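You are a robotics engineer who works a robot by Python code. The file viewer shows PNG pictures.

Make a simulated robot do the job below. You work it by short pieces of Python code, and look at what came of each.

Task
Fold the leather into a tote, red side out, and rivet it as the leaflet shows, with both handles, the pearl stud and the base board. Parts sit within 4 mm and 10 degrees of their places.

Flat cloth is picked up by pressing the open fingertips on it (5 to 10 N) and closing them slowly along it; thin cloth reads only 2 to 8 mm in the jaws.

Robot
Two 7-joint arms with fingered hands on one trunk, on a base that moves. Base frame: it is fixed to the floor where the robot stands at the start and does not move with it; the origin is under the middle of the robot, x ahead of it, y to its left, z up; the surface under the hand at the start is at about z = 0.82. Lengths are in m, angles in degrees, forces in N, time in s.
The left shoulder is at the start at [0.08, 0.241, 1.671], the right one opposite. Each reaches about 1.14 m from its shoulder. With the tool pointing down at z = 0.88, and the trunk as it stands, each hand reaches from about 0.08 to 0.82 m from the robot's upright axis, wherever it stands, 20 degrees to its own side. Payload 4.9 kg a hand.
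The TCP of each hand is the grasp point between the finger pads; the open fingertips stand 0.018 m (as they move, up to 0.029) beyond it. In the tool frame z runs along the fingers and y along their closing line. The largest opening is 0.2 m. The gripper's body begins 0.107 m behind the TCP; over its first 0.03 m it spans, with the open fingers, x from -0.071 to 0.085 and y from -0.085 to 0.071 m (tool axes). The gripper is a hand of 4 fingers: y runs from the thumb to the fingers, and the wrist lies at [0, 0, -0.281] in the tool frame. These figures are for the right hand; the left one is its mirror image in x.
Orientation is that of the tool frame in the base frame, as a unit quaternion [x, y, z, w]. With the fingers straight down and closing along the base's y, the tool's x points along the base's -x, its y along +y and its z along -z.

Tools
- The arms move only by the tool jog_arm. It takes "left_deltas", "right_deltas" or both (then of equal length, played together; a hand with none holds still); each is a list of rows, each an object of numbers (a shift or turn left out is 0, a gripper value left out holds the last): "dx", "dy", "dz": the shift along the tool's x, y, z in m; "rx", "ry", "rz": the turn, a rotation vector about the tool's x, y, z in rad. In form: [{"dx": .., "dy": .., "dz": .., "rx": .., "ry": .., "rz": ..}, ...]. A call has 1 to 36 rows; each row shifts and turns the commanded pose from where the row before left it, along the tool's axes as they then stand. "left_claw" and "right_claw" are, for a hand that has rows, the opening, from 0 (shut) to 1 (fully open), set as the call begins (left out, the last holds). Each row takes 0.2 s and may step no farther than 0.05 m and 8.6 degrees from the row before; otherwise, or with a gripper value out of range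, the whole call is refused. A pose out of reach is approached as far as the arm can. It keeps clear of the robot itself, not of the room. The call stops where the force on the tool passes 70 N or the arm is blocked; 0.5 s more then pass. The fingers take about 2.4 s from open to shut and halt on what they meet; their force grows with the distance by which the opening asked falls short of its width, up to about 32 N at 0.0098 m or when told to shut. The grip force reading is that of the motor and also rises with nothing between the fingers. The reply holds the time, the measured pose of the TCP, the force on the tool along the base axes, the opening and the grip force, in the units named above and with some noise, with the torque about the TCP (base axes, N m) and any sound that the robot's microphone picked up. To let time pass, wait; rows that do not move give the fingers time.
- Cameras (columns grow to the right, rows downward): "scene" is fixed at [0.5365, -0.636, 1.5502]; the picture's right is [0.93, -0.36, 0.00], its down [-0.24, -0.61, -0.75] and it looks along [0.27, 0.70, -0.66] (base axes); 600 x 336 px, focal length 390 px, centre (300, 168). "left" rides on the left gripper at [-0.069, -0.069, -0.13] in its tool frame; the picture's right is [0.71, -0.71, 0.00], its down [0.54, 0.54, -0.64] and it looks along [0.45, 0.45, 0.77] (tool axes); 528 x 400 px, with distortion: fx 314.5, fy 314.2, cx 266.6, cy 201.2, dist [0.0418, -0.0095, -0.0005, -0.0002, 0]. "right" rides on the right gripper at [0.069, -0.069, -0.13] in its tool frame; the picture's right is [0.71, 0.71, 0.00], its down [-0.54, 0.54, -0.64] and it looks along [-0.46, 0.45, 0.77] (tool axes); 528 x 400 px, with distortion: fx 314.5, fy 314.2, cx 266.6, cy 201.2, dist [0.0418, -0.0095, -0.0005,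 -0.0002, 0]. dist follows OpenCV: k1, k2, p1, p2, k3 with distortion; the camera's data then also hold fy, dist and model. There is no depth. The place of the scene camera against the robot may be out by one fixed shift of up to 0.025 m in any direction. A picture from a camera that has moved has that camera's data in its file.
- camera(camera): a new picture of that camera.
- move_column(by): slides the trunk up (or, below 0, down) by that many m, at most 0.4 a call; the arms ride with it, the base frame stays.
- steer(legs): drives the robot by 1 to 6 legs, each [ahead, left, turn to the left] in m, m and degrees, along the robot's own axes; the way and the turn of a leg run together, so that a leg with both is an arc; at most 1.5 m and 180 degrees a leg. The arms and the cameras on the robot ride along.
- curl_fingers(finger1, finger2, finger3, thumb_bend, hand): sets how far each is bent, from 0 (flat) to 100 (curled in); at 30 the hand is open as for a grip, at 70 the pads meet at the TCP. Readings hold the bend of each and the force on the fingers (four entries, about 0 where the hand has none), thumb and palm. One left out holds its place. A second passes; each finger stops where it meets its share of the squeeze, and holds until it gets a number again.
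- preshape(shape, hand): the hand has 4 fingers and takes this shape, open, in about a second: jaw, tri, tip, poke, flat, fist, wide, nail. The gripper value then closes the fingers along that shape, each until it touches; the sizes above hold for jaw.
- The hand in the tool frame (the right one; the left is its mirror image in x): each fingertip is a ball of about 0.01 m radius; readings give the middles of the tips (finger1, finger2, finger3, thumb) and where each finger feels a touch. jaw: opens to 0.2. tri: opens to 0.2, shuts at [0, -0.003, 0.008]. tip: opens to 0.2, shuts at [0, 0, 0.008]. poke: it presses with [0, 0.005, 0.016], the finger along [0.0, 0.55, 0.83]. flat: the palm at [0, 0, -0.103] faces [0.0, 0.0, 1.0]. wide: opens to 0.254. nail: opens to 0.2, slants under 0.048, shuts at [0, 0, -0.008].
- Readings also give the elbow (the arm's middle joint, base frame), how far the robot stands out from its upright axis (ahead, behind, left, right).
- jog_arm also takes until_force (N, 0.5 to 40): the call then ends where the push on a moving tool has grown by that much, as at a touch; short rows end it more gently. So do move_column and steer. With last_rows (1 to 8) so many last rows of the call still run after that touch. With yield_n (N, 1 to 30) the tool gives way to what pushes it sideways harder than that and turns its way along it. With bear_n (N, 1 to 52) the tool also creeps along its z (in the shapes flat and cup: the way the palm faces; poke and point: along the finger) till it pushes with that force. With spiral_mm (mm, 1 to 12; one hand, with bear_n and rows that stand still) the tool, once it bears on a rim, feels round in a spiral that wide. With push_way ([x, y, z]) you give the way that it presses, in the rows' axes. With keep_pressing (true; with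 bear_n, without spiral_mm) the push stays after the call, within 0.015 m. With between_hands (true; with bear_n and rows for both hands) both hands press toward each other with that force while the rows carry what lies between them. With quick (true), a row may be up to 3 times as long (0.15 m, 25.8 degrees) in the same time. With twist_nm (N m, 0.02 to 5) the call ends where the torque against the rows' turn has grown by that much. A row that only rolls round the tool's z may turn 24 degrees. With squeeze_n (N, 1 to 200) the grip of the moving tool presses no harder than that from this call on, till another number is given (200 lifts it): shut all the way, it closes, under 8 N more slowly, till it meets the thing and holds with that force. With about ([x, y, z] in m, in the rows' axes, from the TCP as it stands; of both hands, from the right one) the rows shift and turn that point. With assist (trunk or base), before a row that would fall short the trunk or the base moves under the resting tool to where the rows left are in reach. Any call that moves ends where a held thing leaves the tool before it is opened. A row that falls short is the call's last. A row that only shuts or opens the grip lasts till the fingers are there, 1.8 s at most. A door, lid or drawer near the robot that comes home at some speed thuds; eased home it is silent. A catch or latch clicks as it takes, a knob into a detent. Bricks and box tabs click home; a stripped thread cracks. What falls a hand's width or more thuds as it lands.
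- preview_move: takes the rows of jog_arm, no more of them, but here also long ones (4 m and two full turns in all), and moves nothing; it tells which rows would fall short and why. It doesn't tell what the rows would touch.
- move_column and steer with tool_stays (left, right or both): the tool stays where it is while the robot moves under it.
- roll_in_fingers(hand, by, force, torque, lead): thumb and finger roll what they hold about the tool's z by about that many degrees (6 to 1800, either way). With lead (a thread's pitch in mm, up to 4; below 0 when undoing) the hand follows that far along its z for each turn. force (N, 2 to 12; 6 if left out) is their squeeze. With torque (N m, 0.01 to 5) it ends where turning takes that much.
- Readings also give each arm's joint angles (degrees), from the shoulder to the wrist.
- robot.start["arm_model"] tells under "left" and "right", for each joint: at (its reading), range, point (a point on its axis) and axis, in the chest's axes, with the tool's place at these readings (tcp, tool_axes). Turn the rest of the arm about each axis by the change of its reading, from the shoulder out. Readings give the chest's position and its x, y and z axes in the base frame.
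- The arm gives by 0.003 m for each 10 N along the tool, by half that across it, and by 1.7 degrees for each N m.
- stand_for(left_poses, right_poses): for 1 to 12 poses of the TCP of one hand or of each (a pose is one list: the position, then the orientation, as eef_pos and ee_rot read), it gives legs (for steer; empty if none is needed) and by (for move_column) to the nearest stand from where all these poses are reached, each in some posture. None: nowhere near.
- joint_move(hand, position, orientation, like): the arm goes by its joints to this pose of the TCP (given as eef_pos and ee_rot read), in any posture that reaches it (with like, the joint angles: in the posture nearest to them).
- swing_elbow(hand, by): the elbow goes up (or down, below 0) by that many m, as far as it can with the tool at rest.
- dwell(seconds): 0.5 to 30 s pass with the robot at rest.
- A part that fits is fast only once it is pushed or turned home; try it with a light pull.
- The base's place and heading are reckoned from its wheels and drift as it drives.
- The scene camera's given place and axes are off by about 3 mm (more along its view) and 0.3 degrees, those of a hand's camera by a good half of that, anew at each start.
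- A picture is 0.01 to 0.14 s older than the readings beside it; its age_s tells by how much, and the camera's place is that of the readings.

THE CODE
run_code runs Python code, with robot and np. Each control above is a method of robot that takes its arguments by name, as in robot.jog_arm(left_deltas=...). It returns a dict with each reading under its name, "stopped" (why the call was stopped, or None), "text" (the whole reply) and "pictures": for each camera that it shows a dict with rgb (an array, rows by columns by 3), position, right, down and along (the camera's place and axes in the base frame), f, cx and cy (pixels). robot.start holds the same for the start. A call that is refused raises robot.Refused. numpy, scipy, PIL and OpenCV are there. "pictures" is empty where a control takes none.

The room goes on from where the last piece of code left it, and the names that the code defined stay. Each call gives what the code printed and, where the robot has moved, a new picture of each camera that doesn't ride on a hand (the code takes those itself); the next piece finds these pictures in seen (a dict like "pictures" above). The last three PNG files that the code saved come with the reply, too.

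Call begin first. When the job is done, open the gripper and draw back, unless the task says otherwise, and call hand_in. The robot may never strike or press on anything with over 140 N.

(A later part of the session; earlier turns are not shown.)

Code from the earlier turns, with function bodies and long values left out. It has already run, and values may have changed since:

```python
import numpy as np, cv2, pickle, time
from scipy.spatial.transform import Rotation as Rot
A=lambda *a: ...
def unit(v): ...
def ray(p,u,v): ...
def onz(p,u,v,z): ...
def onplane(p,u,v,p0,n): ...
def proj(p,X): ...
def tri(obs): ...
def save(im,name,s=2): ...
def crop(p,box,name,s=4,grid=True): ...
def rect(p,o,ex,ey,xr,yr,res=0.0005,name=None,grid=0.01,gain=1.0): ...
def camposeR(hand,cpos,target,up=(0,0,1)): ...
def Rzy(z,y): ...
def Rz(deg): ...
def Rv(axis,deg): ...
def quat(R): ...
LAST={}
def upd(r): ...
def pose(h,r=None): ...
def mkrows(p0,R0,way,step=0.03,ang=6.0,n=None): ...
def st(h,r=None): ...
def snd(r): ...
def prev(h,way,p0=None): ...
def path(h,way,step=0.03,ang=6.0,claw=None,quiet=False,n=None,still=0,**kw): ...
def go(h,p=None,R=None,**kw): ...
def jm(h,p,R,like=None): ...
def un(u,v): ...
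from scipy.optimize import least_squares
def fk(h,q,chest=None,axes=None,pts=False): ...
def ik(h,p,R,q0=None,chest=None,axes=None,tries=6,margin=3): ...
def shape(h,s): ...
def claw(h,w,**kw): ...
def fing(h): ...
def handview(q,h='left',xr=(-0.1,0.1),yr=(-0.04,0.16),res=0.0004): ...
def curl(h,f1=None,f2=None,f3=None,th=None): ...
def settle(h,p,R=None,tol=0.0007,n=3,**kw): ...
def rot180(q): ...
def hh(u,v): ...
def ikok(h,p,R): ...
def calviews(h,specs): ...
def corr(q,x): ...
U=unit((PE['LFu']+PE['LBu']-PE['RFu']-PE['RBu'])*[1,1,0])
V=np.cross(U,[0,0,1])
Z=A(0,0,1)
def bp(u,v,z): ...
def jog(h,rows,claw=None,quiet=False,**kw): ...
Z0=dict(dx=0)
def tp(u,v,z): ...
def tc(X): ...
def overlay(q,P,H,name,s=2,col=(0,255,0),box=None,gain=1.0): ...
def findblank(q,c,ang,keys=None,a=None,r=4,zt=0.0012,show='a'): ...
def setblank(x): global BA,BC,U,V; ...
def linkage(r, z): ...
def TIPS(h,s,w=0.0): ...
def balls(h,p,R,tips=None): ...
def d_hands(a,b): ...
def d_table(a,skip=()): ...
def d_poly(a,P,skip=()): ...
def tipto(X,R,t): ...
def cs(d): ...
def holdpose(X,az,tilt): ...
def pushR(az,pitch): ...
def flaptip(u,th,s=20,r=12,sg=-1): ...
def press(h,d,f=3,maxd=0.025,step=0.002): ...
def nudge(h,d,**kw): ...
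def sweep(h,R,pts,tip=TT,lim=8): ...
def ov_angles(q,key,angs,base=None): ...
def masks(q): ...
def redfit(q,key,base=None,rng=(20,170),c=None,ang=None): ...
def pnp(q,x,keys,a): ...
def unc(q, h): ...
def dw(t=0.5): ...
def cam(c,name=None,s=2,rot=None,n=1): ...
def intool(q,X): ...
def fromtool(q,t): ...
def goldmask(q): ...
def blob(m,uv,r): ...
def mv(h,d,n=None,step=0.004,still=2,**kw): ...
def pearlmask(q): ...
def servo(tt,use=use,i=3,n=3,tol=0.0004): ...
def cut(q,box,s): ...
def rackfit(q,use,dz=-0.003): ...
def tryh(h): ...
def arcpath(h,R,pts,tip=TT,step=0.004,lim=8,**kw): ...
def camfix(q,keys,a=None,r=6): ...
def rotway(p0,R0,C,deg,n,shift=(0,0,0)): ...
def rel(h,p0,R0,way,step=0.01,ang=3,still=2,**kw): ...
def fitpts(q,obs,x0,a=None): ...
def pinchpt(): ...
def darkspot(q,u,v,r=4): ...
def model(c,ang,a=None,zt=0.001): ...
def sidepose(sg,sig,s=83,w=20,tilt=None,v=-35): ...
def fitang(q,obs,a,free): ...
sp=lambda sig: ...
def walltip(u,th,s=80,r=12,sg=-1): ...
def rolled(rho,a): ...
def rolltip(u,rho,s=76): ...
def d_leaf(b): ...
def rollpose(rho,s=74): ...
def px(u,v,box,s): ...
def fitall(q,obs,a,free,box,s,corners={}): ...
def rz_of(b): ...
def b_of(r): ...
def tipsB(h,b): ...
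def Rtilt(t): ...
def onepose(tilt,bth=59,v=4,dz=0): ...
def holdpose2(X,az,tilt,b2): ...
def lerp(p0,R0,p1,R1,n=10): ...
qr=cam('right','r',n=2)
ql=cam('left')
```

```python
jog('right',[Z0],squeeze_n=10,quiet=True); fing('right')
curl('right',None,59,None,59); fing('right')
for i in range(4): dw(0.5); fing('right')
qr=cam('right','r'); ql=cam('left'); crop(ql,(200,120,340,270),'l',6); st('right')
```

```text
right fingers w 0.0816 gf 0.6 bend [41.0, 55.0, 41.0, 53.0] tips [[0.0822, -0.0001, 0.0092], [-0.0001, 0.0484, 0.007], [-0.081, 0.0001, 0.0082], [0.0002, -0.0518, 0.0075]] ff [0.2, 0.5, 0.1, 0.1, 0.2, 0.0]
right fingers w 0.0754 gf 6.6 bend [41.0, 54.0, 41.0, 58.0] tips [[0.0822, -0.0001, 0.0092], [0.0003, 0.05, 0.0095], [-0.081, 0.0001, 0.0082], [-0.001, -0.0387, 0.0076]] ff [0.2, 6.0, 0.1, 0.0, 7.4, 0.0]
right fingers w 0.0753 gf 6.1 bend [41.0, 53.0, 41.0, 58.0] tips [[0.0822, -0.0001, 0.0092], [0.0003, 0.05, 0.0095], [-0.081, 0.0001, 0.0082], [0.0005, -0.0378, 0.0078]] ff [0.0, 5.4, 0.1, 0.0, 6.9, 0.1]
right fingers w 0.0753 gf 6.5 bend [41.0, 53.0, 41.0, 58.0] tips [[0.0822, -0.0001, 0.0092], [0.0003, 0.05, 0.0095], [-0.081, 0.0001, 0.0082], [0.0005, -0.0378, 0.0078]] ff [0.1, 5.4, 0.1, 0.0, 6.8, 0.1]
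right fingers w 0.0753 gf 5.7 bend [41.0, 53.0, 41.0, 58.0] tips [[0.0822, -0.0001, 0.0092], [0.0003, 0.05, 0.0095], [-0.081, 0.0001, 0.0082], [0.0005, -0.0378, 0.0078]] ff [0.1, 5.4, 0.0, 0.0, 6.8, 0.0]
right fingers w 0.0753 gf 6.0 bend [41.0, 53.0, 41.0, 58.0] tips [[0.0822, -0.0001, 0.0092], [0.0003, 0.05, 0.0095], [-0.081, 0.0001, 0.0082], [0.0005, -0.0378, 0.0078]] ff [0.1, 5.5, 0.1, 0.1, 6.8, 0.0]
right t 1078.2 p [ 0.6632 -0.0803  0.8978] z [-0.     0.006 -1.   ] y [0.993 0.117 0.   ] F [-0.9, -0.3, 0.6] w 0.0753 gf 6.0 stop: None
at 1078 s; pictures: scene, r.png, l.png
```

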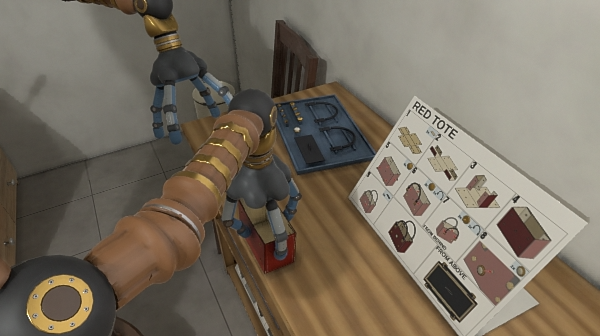

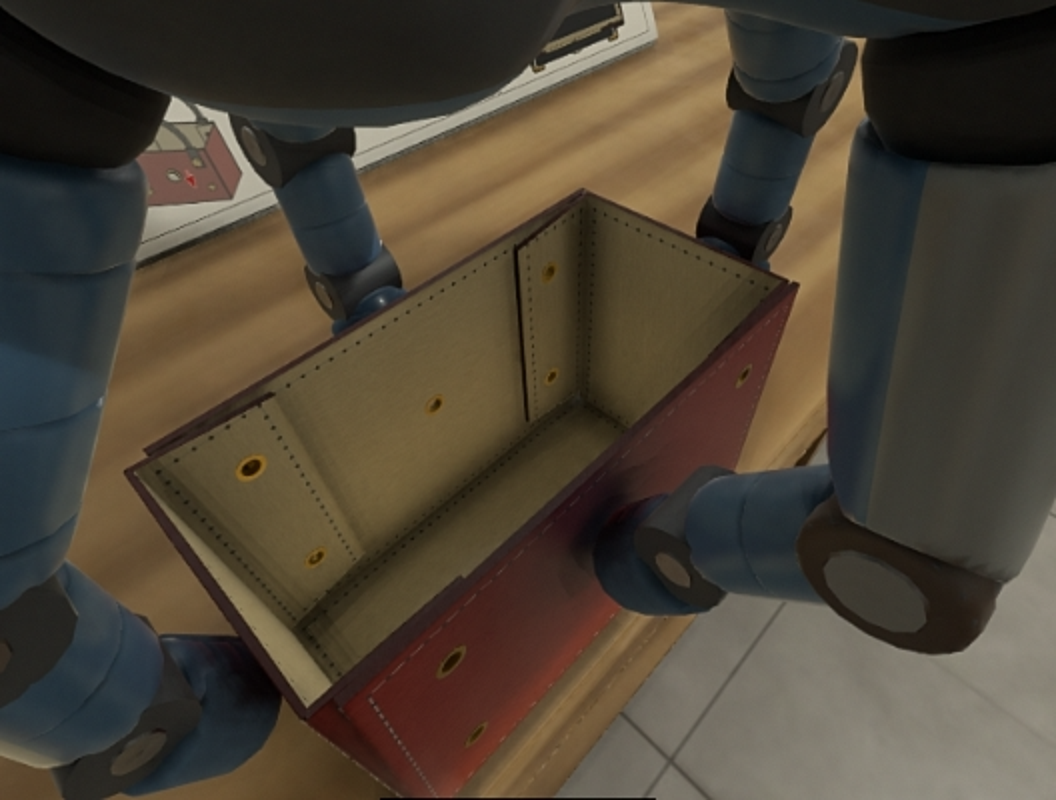

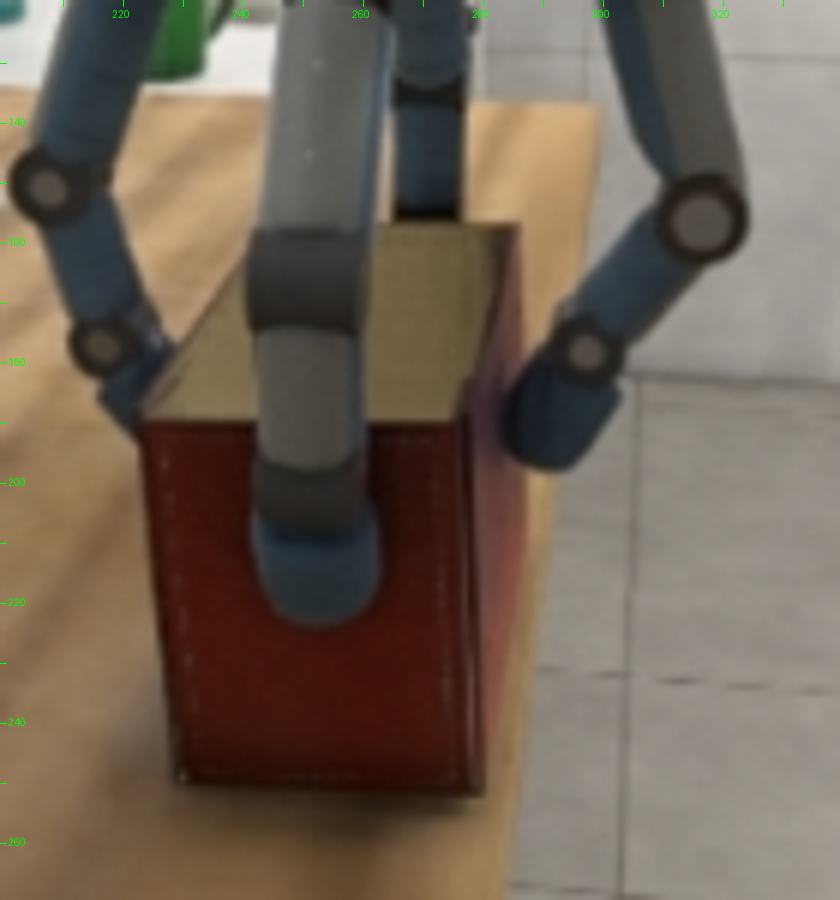

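```python
src='''
def panel(k): return k[0].upper() if k[0] in 'fb' else k[:2]
def boxmodel(o,M,a): return model(o,(M[:,0],M[:,1],M[:,2]),a,0.0)
def facept(P,H,k,cp,off=0.001):
    pl=np.array(P[panel(k)]); n=unit(np.cross(pl[1]-pl[0],pl[3]-pl[0])); return H[k]+n*off*np.sign((cp-H[k])@n)
CLOSED=dict(F=90,B=90,L=90,R=90,LF=90,LB=90,RF=90,RB=90)
def fitbox(views,o,M,a,free,show=True):
    """views: list of (q,obs,box,s); obs keys: hole name or (panel,idx); M columns u,v,z (u x v = -z)"""
    def mk(y): return o+y[:3],Rot.from_rotvec(y[3:6]).as_matrix()@M,{**a,**dict(zip(free,y[6:]))}
    def f(y):
        P,H=boxmodel(*mk(y)); r=[]
        for q,obs,box,s in views:
            for k,d in obs.items():
                X=facept(P,H,k,q['position']) if isinstance(k,str) else P[k[0]][k[1]]
                r.append((proj(q,X)-px(*d,box,s))*(1 if isinstance(k,str) else 0.4))
        return np.concatenate(r)
    r=least_squares(f,np.r_[np.zeros(6),[a[k] for k in free]],x_scale=[.001]*3+[.01]*3+[.5]*len(free))
    o2,M2,a2=mk(r.x)
    if show: print('o',o2,'u',np.round(M2[:,0],3),'z',np.round(M2[:,2],3),{k:round(float(a2[k]),1) for k in free},'res',np.round(np.abs(r.fun).reshape(-1,2).max(1),1))
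    return o2,M2,a2
FULL=(0,0,528,400)
'''
open('/workdir/h7.py','w').write(src); exec(src)
obs={'RBu':(548,271),'RBl':(551,376),'bC':(434,404),'LBu':(251,467),'LBl':(316,556),'fLu':(451,662),'fLl':(475,734),'fRu':(744,376),('B',2):(146,450),('B',3):(583,189),('F',3):(797,286),('F',2):(338,707),('L',2):(126,472),('L',3):(304,715),('R',3):(787,282)}
o,M,a=fitbox([(qr,obs,FULL,2)],bp(0,5,1),np.stack([U,V,Z],1),CLOSED,['F','B','L','R'])
print(intool(qr,o),qr['tR'].T@M)
P,H=boxmodel(o,M,a); overlay(qr,P,H,'r',3,box=(40,70,420,400))
```

```text
o [ 0.6667 -0.0824  0.8212] u [-0.117  0.993 -0.001] z [0.051 0.007 0.999] {'F': 90.0, 'B': 90.2, 'L': 87.3, 'R': 90.6} res [0.5 0.1 0.1 0.1 0.2 0.2 0.4 0.2 0.5 0.3 0.6 0.2 0.2 0.2 0.3]
[-0.0016  0.0031  0.0762] [[ 1.     -0.0013  0.0043]
 [ 0.0011  0.9986  0.0533]
 [ 0.0043  0.0533 -0.9986]]
at 1078 s; pictures: r.png
```

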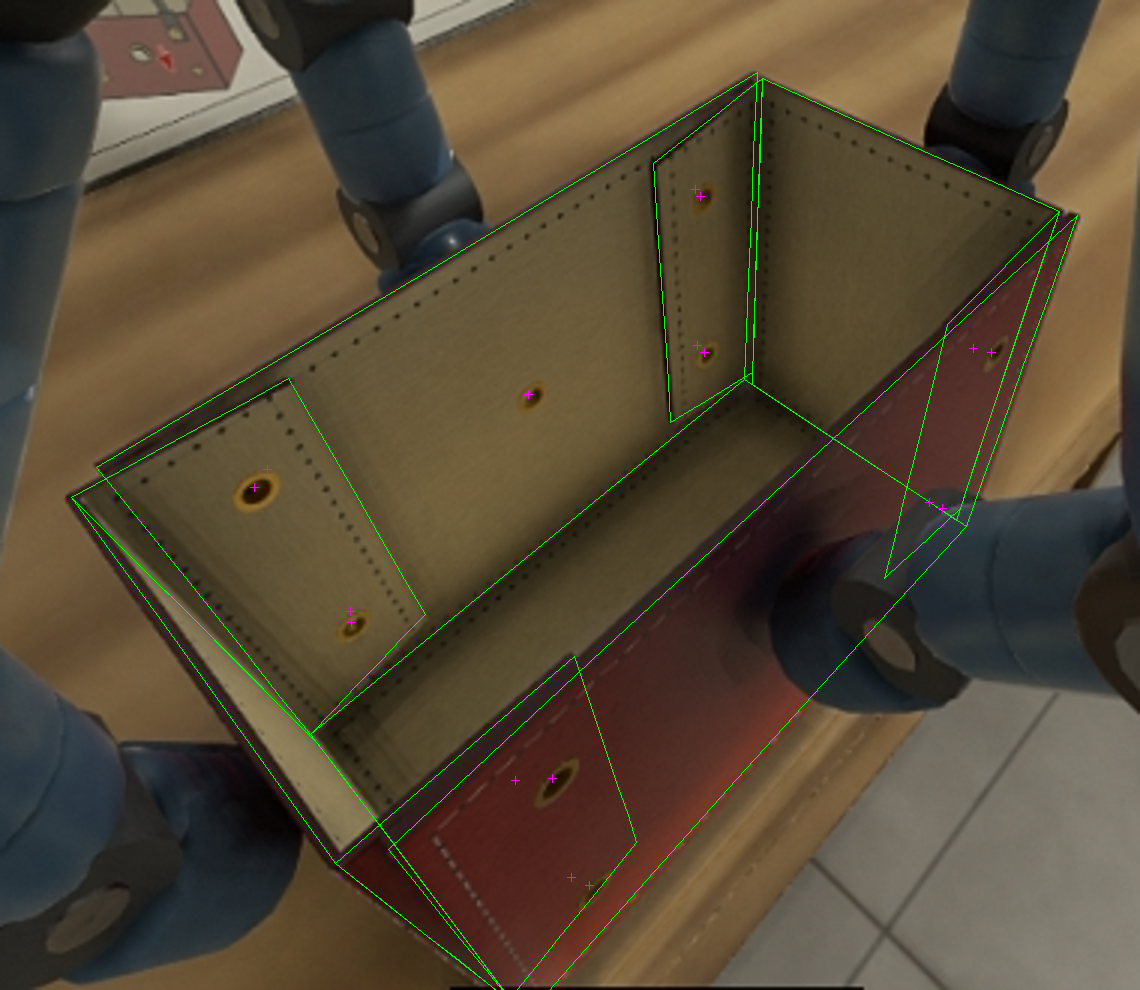

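```python
def ringfind(q,uv,r=9):
    """centre of brass ring near uv (px), by ellipse-ish centroid of the filled gold blob"""
    return blob(goldmask(q),uv,r)
curl('right',42.3,None,None,None); fing('right'); dw(0.6); fing('right')
qr=cam('right',n=2); crop(qr,(40,70,420,400),'r',3,grid=False)
```

```text
right fingers w 0.0743 gf 8.3 bend [42.0, 54.0, 41.0, 60.0] tips [[0.0796, 0.0006, 0.0073], [-0.0006, 0.0501, 0.0092], [-0.081, 0.0001, 0.0082], [-0.0001, -0.038, 0.0094]] ff [2.0, 6.2, 0.2, 0.0, 7.4, 0.1]
right fingers w 0.0742 gf 8.0 bend [42.0, 54.0, 41.0, 60.0] tips [[0.0796, 0.0006, 0.0073], [-0.0006, 0.0501, 0.0092], [-0.081, 0.0001, 0.0082], [-0.0001, -0.038, 0.0094]] ff [2.0, 6.2, 0.2, 0.0, 7.4, 0.1]
at 1080 s; pictures: scene, r.png
```

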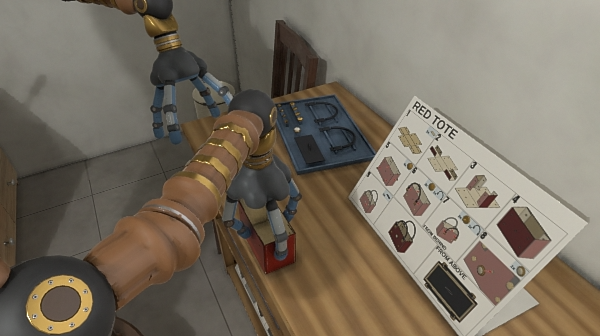

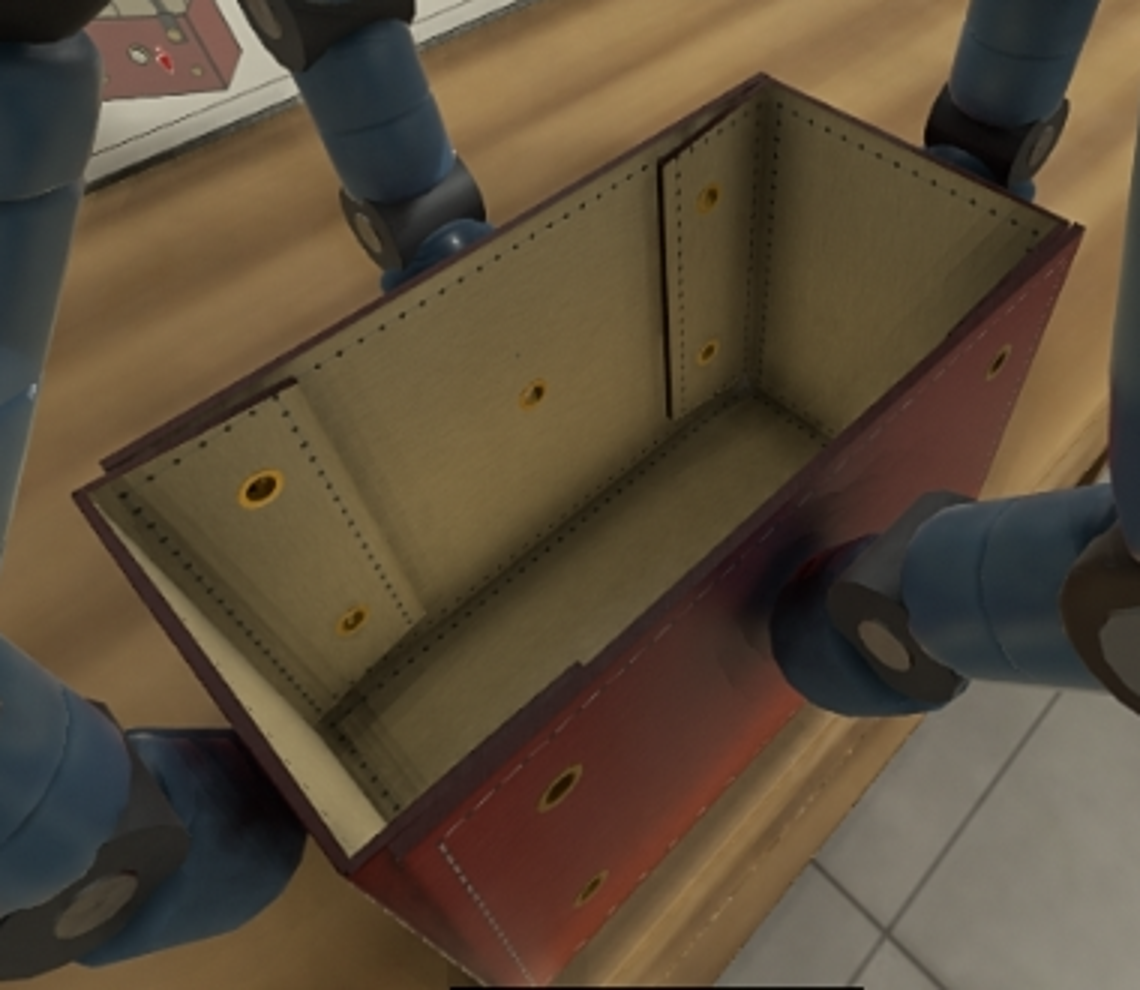

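```python
src='''
def pframe(P,k):
    pl=np.array(P[panel(k)]); e1=unit(pl[1]-pl[0]); n=unit(np.cross(e1,pl[3]-pl[0])); return e1,np.cross(n,e1),n
def ringat(q,X,e1,e2,search=0.005,res=0.0002,ri=0.0027,ro=0.0040,ret=False):
    w=search+ro+0.002; im=rect(q,X,e1,e2,(-w,w+res/2),(-w-res/2,w),res).astype(float)+4
    g=np.log((im[...,0]+im[...,1]*0.5)/1.5)-np.log(im[...,2])*0.6+0.5*np.log(im[...,1]/im[...,0]).clip(-1,-0.25)
    k=int((ro+0.0018)/res); yy,xx=np.mgrid[-k:k+1,-k:k+1]*res; r=np.hypot(xx,yy)
    ring=((r>ri)&(r<ro)).astype(float); out=((r>ro+0.0004)&(r<ro+0.0018)).astype(float)
    T=cv2.GaussianBlur(ring/ring.sum()-out/out.sum(),(0,0),1.0)
    c=cv2.filter2D(g,-1,T)[k:-k,k:-k]; i,j=np.unravel_index(c.argmax(),c.shape); sc=c[i,j]; fi,fj=float(i),float(j)
    if 0<i<c.shape[0]-1 and 0<j<c.shape[1]-1:
        fi+=0.5*(c[i-1,j]-c[i+1,j])/(c[i-1,j]-2*c[i,j]+c[i+1,j]); fj+=0.5*(c[i,j-1]-c[i,j+1])/(c[i,j-1]-2*c[i,j]+c[i,j+1])
    else: sc=0
    Y=X+e1*(-w+(fj+k)*res)+e2*(w-(fi+k)*res)
    return (Y,sc,im) if ret else (Y,sc)
def autobox(qs,keys,o,M,a,free,search=0.005,show=True,extra=None):
    if isinstance(qs,dict): qs=[qs]; keys=[keys]
    for it in range(2):
        P,H=boxmodel(o,M,a); views=[]; scs=[]
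        for q,ks in zip(qs,keys):
            obs={}
            for k in ks:
                e1,e2,n=pframe(P,k); Y,sc=ringat(q,facept(P,H,k,q['position']),e1,e2,search if it==0 else 0.002); scs.append(round(sc,2))
                if sc>0.06: obs[k]=tuple(proj(q,Y)+0.5)
            views.append((q,obs,FULL,1))
        if show and it: print('scores',[float(s) for s in scs])
        o,M,a=fitbox(views+(extra or []),o,M,a,free,show and it)
    return o,M,a
'''
open('/workdir/h8.py','w').write(src); exec(src)
print(px(10.5,10.5,FULL,1))
KS=['RBu','RBl','bC','LBu','LBl','fLu','fLl','fRu']
o,M,a=autobox(qr,KS,o,M,{**a,'F':90,'B':90},['L','R']); print(intool(qr,o))
```

```text
[10.5 10.5]
scores [0.18, 0.16, 0.16, 0.28, 0.21, 0.21, 0.1, 0.11]
o [ 0.6685 -0.0828  0.8199] u [-0.111  0.994  0.002] z [0.028 0.001 1.   ] {'L': 87.4, 'R': 90.8} res [0.3 0.7 0.4 0.5 0.6 0.4 0.5 0.2]
[-0.0017  0.0046  0.0771]
at 1080 s; pictures: none, as the robot has not moved
```

```python
src=src.replace('proj(q,Y)+0.5','proj(q,Y)'); open('/workdir/h8.py','w').write(src); exec(src)
o,M,a=autobox(qr,KS,o,M,a,['L','R']); print(intool(qr,o))
jog('right',[Z0],squeeze_n=3,quiet=True); fing('right'); dw(1); fing('right')
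qr=cam('right',n=2); o,M,a=autobox(qr,KS,o,M,a,['L','R']); print(intool(qr,o))
```

```text
scores [0.18, 0.16, 0.16, 0.28, 0.22, 0.21, 0.1, 0.11]
o [ 0.6688 -0.0827  0.8202] u [-0.112  0.994  0.002] z [0.026 0.001 1.   ] {'L': 87.5, 'R': 90.9} res [0.3 0.6 0.4 0.5 0.6 0.4 0.5 0.3]
[-0.0017  0.005   0.0769]
right fingers w 0.0754 gf 3.5 bend [42.0, 54.0, 41.0, 58.0] tips [[0.0804, -0.0001, 0.0082], [0.0, 0.0499, 0.0109], [-0.081, 0.0001, 0.0082], [0.0004, -0.0404, 0.0085]] ff [0.8, 3.3, 0.1, 0.0, 2.5, 0.0]
right fingers w 0.0753 gf 3.2 bend [42.0, 54.0, 41.0, 58.0] tips [[0.0804, -0.0001, 0.0082], [0.0, 0.0499, 0.0109], [-0.081, 0.0001, 0.0082], [-0.0001, -0.0398, 0.0086]] ff [0.8, 3.5, 0.2, 0.0, 2.7, 0.1]
scores [0.18, 0.17, 0.15, 0.28, 0.21, 0.2, 0.12, 0.1]
o [ 0.6682 -0.0839  0.8194] u [-0.116  0.993 -0.001] z [0.024 0.004 1.   ] {'L': 87.4, 'R': 90.7} res [0.3 0.6 0.5 0.3 0.6 0.2 0.2 0.2]
[-0.002   0.0042  0.0765]
at 1082 s; pictures: scene
```

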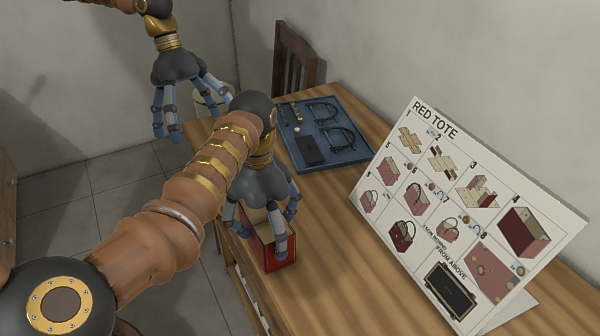

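```python
jog('right',[Z0],squeeze_n=6,quiet=True)
curl('right',None,54,None,55.5); fing('right'); dw(0.6); fing('right')
curl('right',42.2,None,40.8,None); fing('right'); dw(0.6); fing('right')
qr=cam('right'); o,M,a=autobox(qr,KS,o,M,a,['L','R','F']); print(intool(qr,o))
P,H=boxmodel(o,M,a); overlay(qr,P,H,'r',3,box=(40,70,420,400))
```

```text
right fingers w 0.0795 gf 0.7 bend [42.0, 52.0, 41.0, 54.0] tips [[0.0809, -0.0019, 0.0086], [0.0001, 0.0533, 0.0094], [-0.081, 0.0001, 0.0082], [-0.0007, -0.0499, 0.0076]] ff [0.2, 0.2, 0.1, 0.1, 0.2, 0.0]
right fingers w 0.0795 gf 0.3 bend [42.0, 52.0, 41.0, 54.0] tips [[0.0809, -0.0019, 0.0086], [-0.0002, 0.0538, 0.0078], [-0.081, 0.0001, 0.0082], [-0.0007, -0.0499, 0.0076]] ff [0.1, 0.3, 0.1, 0.0, 0.2, 0.0]
right fingers w 0.0798 gf 0.4 bend [42.0, 52.0, 40.0, 54.0] tips [[0.0808, 0.0004, 0.0084], [-0.0005, 0.0549, 0.0084], [-0.0853, -0.0005, 0.0086], [-0.0007, -0.0499, 0.0076]] ff [0.2, 0.3, 0.1, 0.0, 0.2, 0.0]
right fingers w 0.0798 gf 0.5 bend [42.0, 52.0, 40.0, 54.0] tips [[0.0808, 0.0004, 0.0084], [-0.0005, 0.0549, 0.0084], [-0.0853, -0.0005, 0.0086], [-0.0007, -0.0499, 0.0076]] ff [0.1, 0.4, 0.0, 0.1, 0.2, 0.1]
scores [0.19, 0.18, 0.15, 0.26, 0.2, 0.23, 0.0, 0.07]
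o [ 0.6694 -0.0812  0.8207] u [-0.107  0.994 -0.016] z [-0.027  0.014  1.   ] {'L': 89.6, 'R': 91.2, 'F': 91.6} res [0.5 0.7 1.6 0.3 0.6 0.1 0.2]
[-0.0005  0.0054  0.0748]
at 1086 s; pictures: scene, r.png
```

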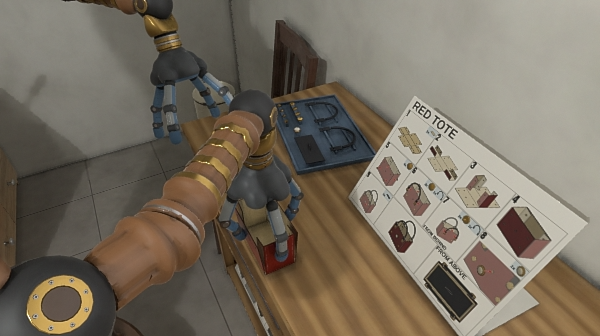

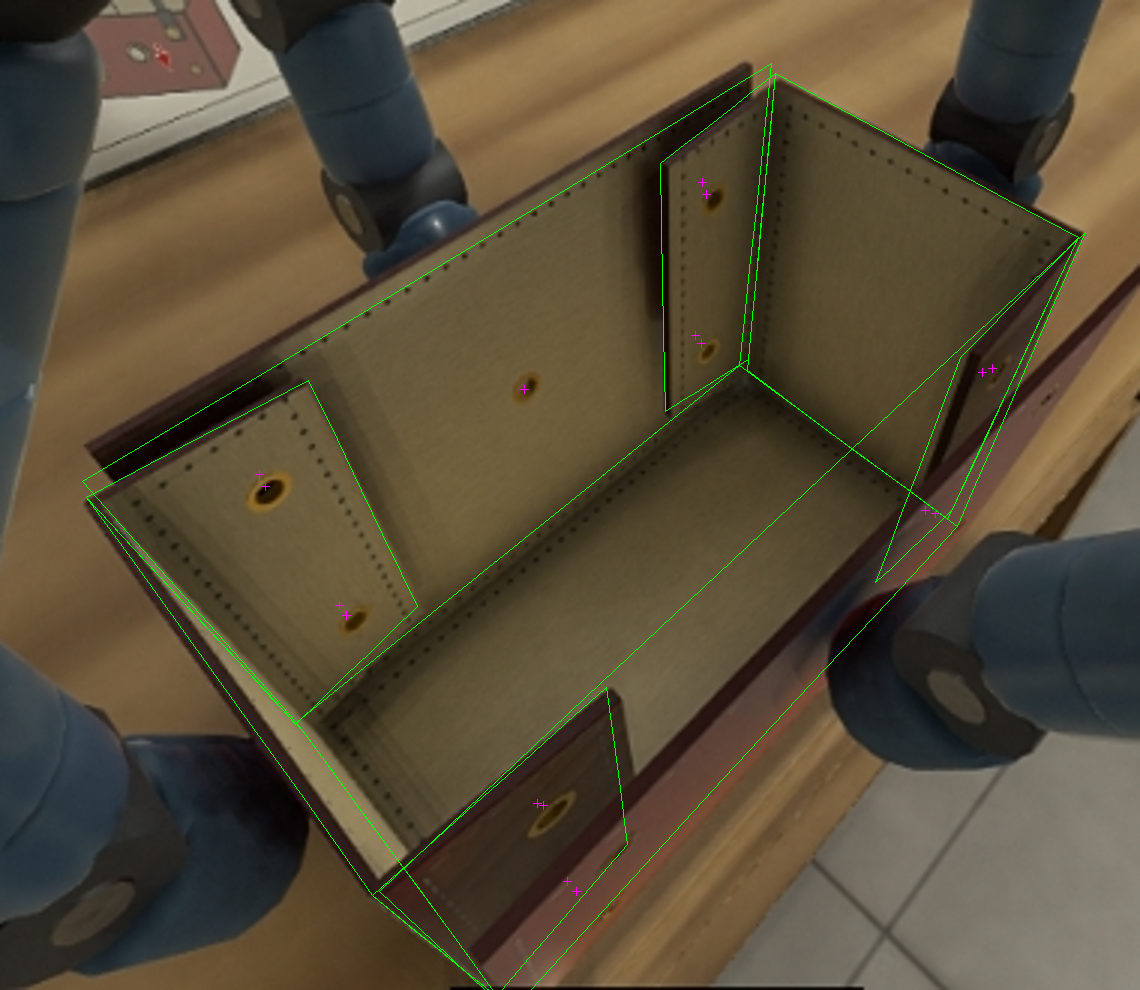

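```python
BX=(40,70,420,400)
obs={'RBu':(713,199),'RBl':(708,351),'bC':(527,387),'LBu':(269,491),'LBl':(354,620),'LFu':(551,815),'RFu':(994,376),'fRu':(1047,399),('B',2):(87,445),('B',3):(750,64),('R',2):(773,76),('R',3):(1079,238),('L',2):(87,502),('L',3):(374,893)}
o,M,a=fitbox([(qr,obs,BX,3)],o,M,{**a,'F':83,'B':85},['F','B','L','R']); print(intool(qr,o))
KO=['RBu','RBl','bC','LBu','LBl','LFu','RFu']
o,M,a=autobox(qr,KO,o,M,a,['B','L','R'],search=0.002); print(intool(qr,o))
```

```text
o [ 0.6682 -0.082   0.8199] u [-0.116  0.993  0.004] z [-0.017 -0.006  1.   ] {'F': 85.0, 'B': 86.6, 'L': 88.0, 'R': 91.5} res [0.7 0.1 0.6 0.6 0.4 1.3 0.5 0.3 0.7 0.8 0.9 0.3 0.2 1.1]
[-0.0012  0.0041  0.0755]
scores [0.19, 0.18, 0.15, 0.25, 0.2, 0.23, 0.07]
o [ 0.6679 -0.0812  0.8217] u [-0.115  0.993 -0.006] z [-0.019  0.003  1.   ] {'B': 87.6, 'L': 89.1, 'R': 91.2} res [0.6 0.3 0.3 0.2 0.9 0.1 0.8]
[-0.0003  0.0039  0.0737]
at 1086 s; pictures: none, as the robot has not moved
```

```python
curl('right',39.5,48,39.5,49.5); dw(0.8); fing('right')
qr=cam('right',n=2); crop(qr,BX,'r',3,grid=False)
```

```text
right fingers w 0.0919 gf 0.3 bend [39.0, 48.0, 39.0, 49.0] tips [[0.0879, 0.0004, 0.0085], [0.0008, 0.0644, 0.0086], [-0.0865, -0.0006, 0.0082], [-0.0003, -0.0624, 0.0078]] ff [0.0, 0.1, 0.1, 0.1, 0.1, 0.1]
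at 1088 s; pictures: scene, r.png
```

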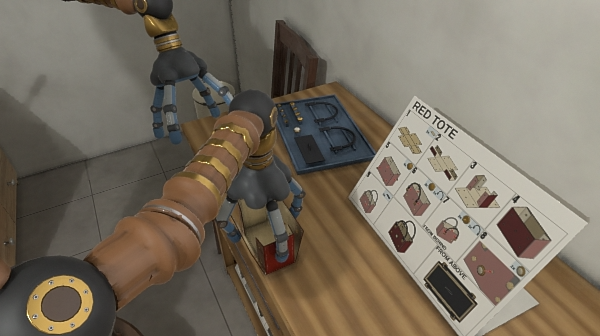

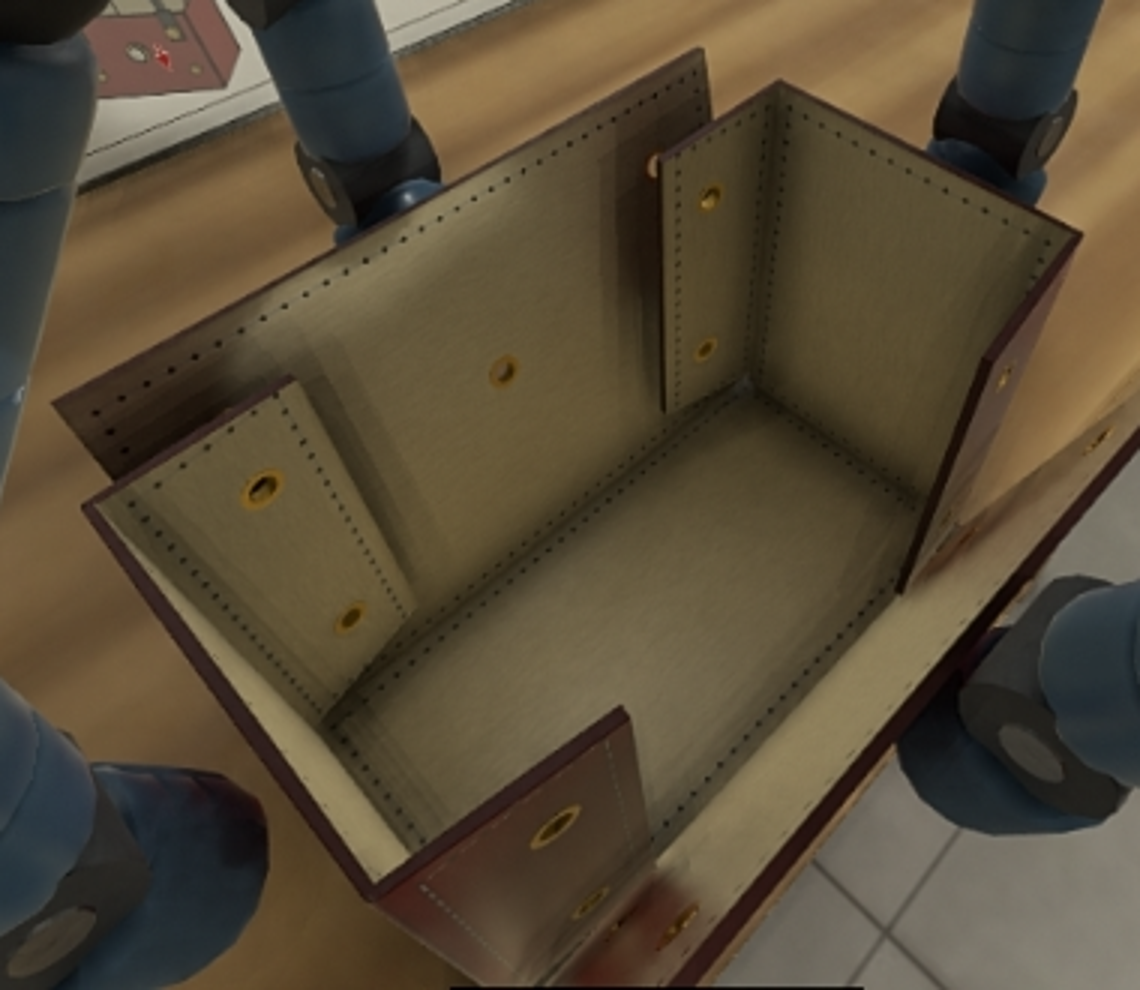

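```python
obs={'RBu':(710,198),'RBl':(706,349),'bC':(503,371),'LBu':(262,490),'LBl':(350,618),'LFu':(555,826),'LFl':(590,903),'RFu':(1004,378),'fRu':(1102,437),'fLu':(678,926),('B',2):(53,402),('B',3):(701,48),('R',2):(780,82),('R',3):(1080,235),('L',2):(85,506),('L',3):(372,897)}
o,M,a=fitbox([(qr,obs,BX,3)],o,M,{**a,'F':78,'B':78},['F','B','L','R','LB','RB','LF','RF']); print(intool(qr,o))
KO=['RBu','RBl','bC','LBu','LBl','LFu','LFl','RFu']
for b2,bt in [(45,47),(42,45)]:
    curl('right',None,b2,None,bt); dw(0.6); fing('right')
qr=cam('right',n=2); crop(qr,BX,'r',3,grid=False)
```

```text
o [ 0.6673 -0.0825  0.8191] u [-0.114  0.993  0.003] z [ 0.001 -0.003  1.   ] {'F': 75.3, 'B': 77.3, 'L': 87.5, 'R': 91.1, 'LB': 83.9, 'RB': 84.1, 'LF': 83.2, 'RF': 84.0} res [0.2 0.3 0.3 0.4 0.2 0.  0.2 0.3 0.3 0.  0.5 0.4 0.  0.1 0.1 0.3]
[-0.0016  0.0031  0.0763]
right fingers w 0.0942 gf 0.1 bend [39.0, 45.0, 39.0, 47.0] tips [[0.0879, 0.0004, 0.0085], [-0.0005, 0.0718, 0.0081], [-0.0865, -0.0006, 0.0082], [0.0003, -0.0669, 0.0084]] ff [0.0, 0.1, 0.0, 0.1, 0.1, 0.1]
right fingers w 0.0983 gf 0.2 bend [39.0, 42.0, 39.0, 44.0] tips [[0.0879, 0.0004, 0.0085], [0.0001, 0.079, 0.0077], [-0.0865, -0.0006, 0.0082], [-0.0006, -0.0729, 0.0084]] ff [0.0, 0.1, 0.1, 0.0, 0.0, 0.1]
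at 1091 s; pictures: scene, r.png
```

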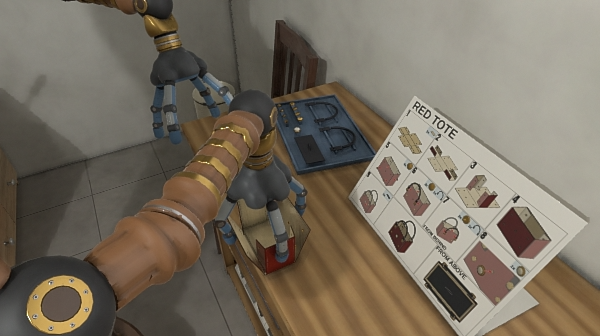

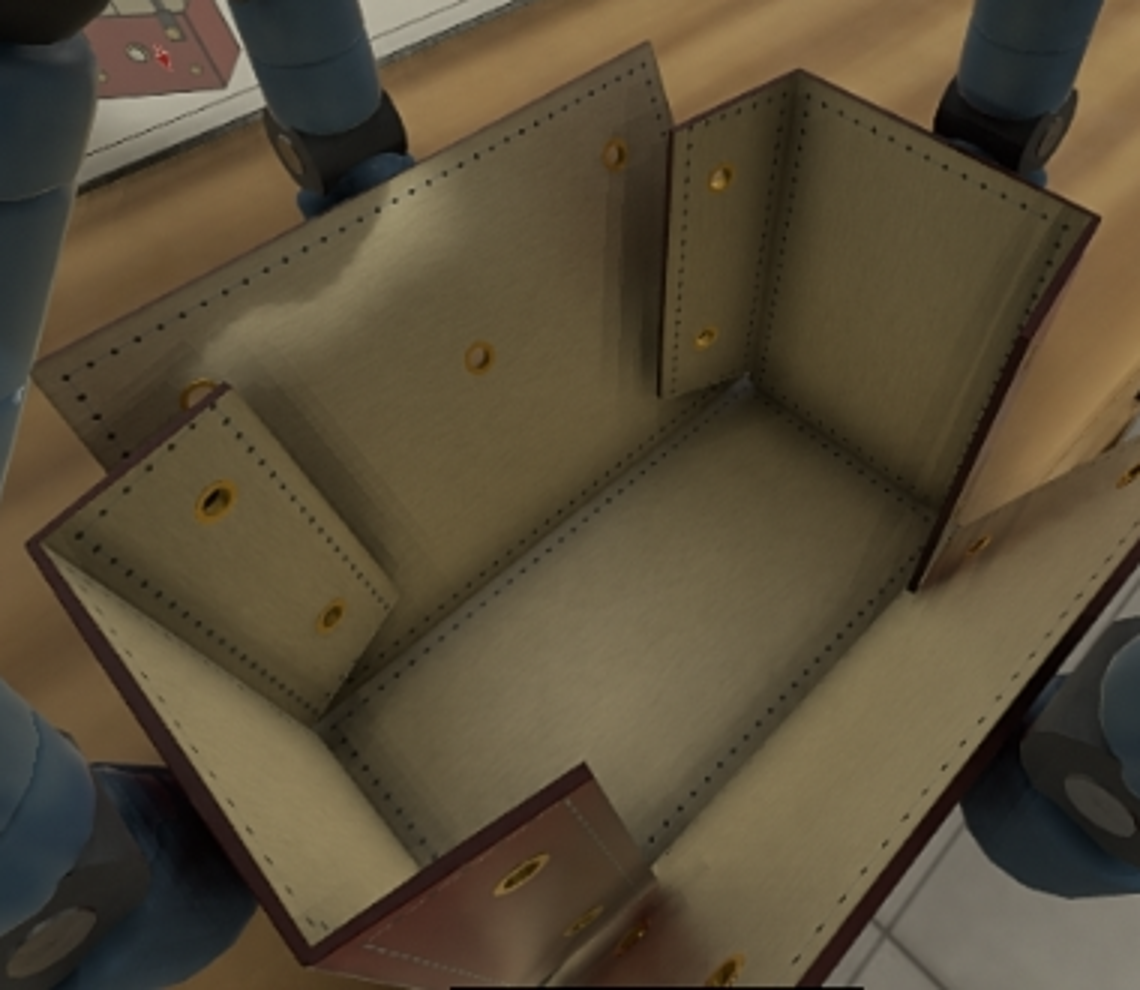

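```python
R0=qr['tR']; mv('right',R0@A(-0.0016,0.0035,0),n=3,quiet=True)
curl('right',None,45,None,46); curl('right',None,49,None,49); dw(0.6); fing('right')
qr=cam('right',n=2)
a.update(L=83,R=85,B=78,F=77)
KO=['RBu','RBl','bC','LBu','LBl','LFu','LFl']
FR=['B','L','R','LB','RB','LF']
P,H=boxmodel(o,M,a); overlay(qr,P,H,'r',3,box=BX)
```

```text
right fingers w 0.0928 gf 0.2 bend [39.0, 49.0, 39.0, 49.0] tips [[0.0872, 0.0, 0.0078], [0.0003, 0.0618, 0.0099], [-0.0865, -0.0006, 0.0082], [0.0004, -0.0627, 0.0082]] ff [0.3, 0.2, 0.3, 0.0, 0.2, 0.0]
at 1095 s; pictures: scene, r.png
```

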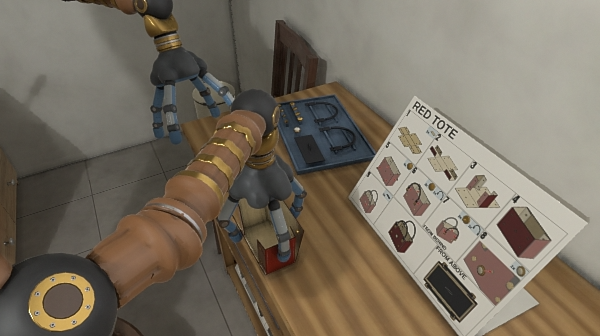

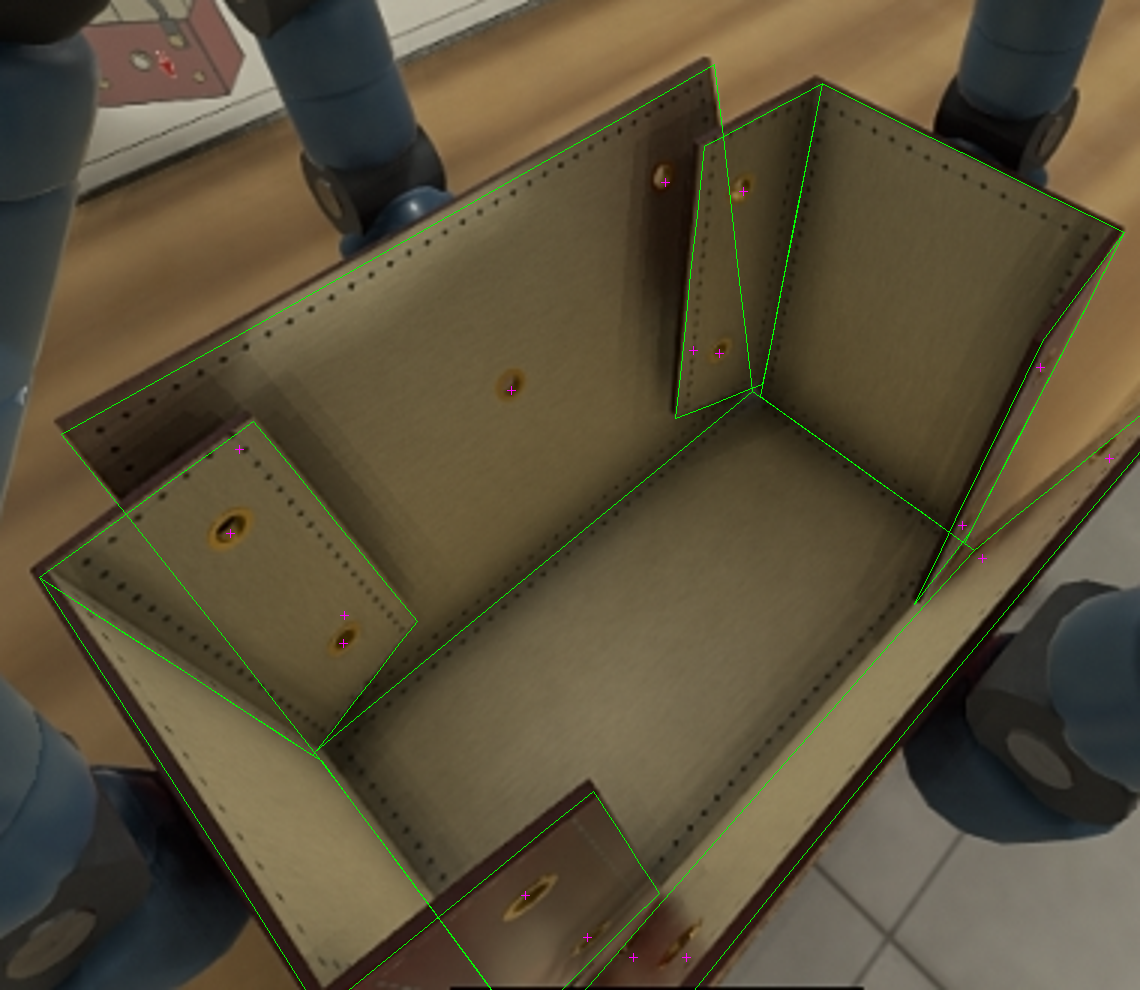

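```python
src2='''
PRI=None
def fitbox(views,o,M,a,free,show=True):
    def mk(y): return o+y[:3],Rot.from_rotvec(y[3:6]).as_matrix()@M,{**a,**dict(zip(free,y[6:]))}
    def f(y):
        oo,MM,aa=mk(y); P,H=boxmodel(oo,MM,aa); r=[]
        for q,obs,box,s in views:
            for k,d in obs.items():
                X=facept(P,H,k,q['position']) if isinstance(k,str) else P[k[0]][k[1]]
                r.append((proj(q,X)-px(*d,box,s))*(1 if isinstance(k,str) else 0.4))
        if PRI is not None: r.append(PRI(oo,MM,aa))
        return np.concatenate(r)
    r=least_squares(f,np.r_[np.zeros(6),[a[k] for k in free]],x_scale=[.001]*3+[.01]*3+[.5]*len(free))
    o2,M2,a2=mk(r.x); n=2*sum(len(v[1]) for v in views)
    if show: print('o',o2,'u',np.round(M2[:,0],3),'z',np.round(M2[:,2],3),{k:round(float(a2[k]),1) for k in free},'res',np.round(np.abs(r.fun[:n]).reshape(-1,2).max(1),1))
    return o2,M2,a2
'''
exec(src2); open('/workdir/h7.py','a').write(src2)
def flat(oo,MM,aa): return A((MM[0,2]-0.001)*100,(MM[1,2]+0.002)*100,(oo[2]-0.8197)*300,(aa['LB']-84)*.1,(aa['RB']-84)*.1,(aa['LF']-83.5)*.1)
PRI=flat
o,M,a=autobox(qr,KO+['bRu'],o,M,a,FR); print(intool(qr,o))
b1,b3=39.5,39.5
for it in range(9):
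    eL,eR=89.8-a['L'],89.8-a['R']
    if eL<0.4 and eR<0.4: break
    d1=min(0.7,eL*0.3) if eL>=0.4 else 0; d3=min(0.7,eR*0.3) if eR>=0.4 else 0; b1+=d1; b3+=d3
    curl('right',b1 if d1 else None,None,b3 if d3 else None,None); dw(0.5); print(round(b1,2),round(b3,2),[LAST['right_fingertips'][i][0] for i in (0,2)],LAST['right_finger forces'])
    qr=cam('right'); o,M,a=autobox(qr,KO,o,M,a,FR,search=0.004)
P,H=boxmodel(o,M,a); overlay(qr,P,H,'r',3,box=BX)
```

```text
scores [0.21, 0.15, 0.19, 0.26, 0.21, 0.19, 0.0, 0.29]
o [ 0.6696 -0.0828  0.8193] u [-0.116  0.993  0.001] z [-0.004 -0.002  1.   ] {'B': 77.9, 'L': 82.9, 'R': 85.4, 'LB': 83.5, 'RB': 84.3, 'LF': 80.8} res [0.1 0.2 0.1 0.3 0.4 0.  0.2]
[-0.0007  0.0013  0.078 ]
40.2 40.2 [0.085, -0.0845] [0.1, 0.2, 0.0, 0.0, 0.2, 0.1]
scores [0.2, 0.15, 0.19, 0.26, 0.2, 0.2, 0.09]
o [ 0.6693 -0.0828  0.819 ] u [-0.115  0.993  0.003] z [-0.001 -0.003  1.   ] {'B': 76.7, 'L': 85.9, 'R': 87.5, 'LB': 82.5, 'RB': 83.3, 'LF': 81.5} res [0.3 0.4 0.1 0.5 0.5 0.3 0.4]
40.9 40.89 [0.085, -0.0857] [0.0, 0.4, 0.0, 0.0, 0.2, 0.0]
scores [0.18, 0.15, 0.19, 0.26, 0.21, 0.21, 0.09]
o [ 0.6692 -0.083   0.8189] u [-0.114  0.993  0.001] z [-0.    -0.001  1.   ] {'B': 76.7, 'L': 85.6, 'R': 87.6, 'LB': 82.3, 'RB': 82.5, 'LF': 81.5} res [0.5 0.6 0.  0.4 0.4 0.3 0.4]
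41.6 41.55 [0.082, -0.081] [0.1, 0.4, 0.1, 0.1, 0.1, 0.0]
scores [0.21, 0.18, 0.19, 0.25, 0.2, 0.22, 0.09]
o [ 0.6691 -0.0829  0.819 ] u [-0.117  0.993  0.001] z [-0.    -0.001  1.   ] {'B': 76.1, 'L': 88.2, 'R': 89.2, 'LB': 82.8, 'RB': 83.1, 'LF': 82.5} res [0.5 0.7 0.  0.4 0.4 0.3 0.3]
42.07 41.73 [0.0812, -0.0831] [0.3, 0.3, 0.0, 0.0, 0.2, 0.1]
scores [0.21, 0.14, 0.2, 0.25, 0.2, 0.21, 0.09]
o [ 0.6694 -0.083   0.8189] u [-0.117  0.993  0.003] z [ 0.001 -0.003  1.   ] {'B': 76.8, 'L': 88.3, 'R': 88.9, 'LB': 82.9, 'RB': 83.5, 'LF': 81.9} res [0.3 0.4 0.1 0.4 0.4 0.3 0.3]
42.53 42.0 [0.0797, -0.0797] [0.3, 0.3, 0.2, 0.0, 0.2, 0.0]
scores [0.2, 0.16, 0.2, 0.25, 0.21, 0.21, 0.08]
o [ 0.6692 -0.0832  0.8189] u [-0.117  0.993  0.002] z [ 0.    -0.002  1.   ] {'B': 76.7, 'L': 88.9, 'R': 91.1, 'LB': 82.8, 'RB': 83.6, 'LF': 82.4} res [0.4 0.5 0.1 0.3 0.4 0.3 0.3]
42.81 42.0 [0.0805, -0.0804] [0.1, 0.2, 0.1, 0.0, 0.2, 0.0]
scores [0.19, 0.16, 0.19, 0.25, 0.2, 0.21, 0.09]
o [ 0.6695 -0.0832  0.8183] u [-0.115  0.993  0.003] z [ 0.001 -0.003  1.   ] {'B': 76.6, 'L': 89.0, 'R': 90.8, 'LB': 83.3, 'RB': 83.3, 'LF': 81.6} res [0.3 0.4 0.1 0.3 0.4 0.3 0.4]
43.05 42.0 [0.0769, -0.0804] [0.0, 0.2, 0.1, 0.0, 0.3, 0.0]
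scores [0.2, 0.16, 0.19, 0.25, 0.19, 0.21, 0.1]
o [ 0.6692 -0.0831  0.8189] u [-0.117  0.993  0.002] z [ 0.    -0.002  1.   ] {'B': 76.6, 'L': 92.0, 'R': 91.0, 'LB': 83.6, 'RB': 83.6, 'LF': 83.0} res [0.3 0.4 0.  0.3 0.3 0.2 0.3]
at 1107 s; pictures: scene, r.png
```

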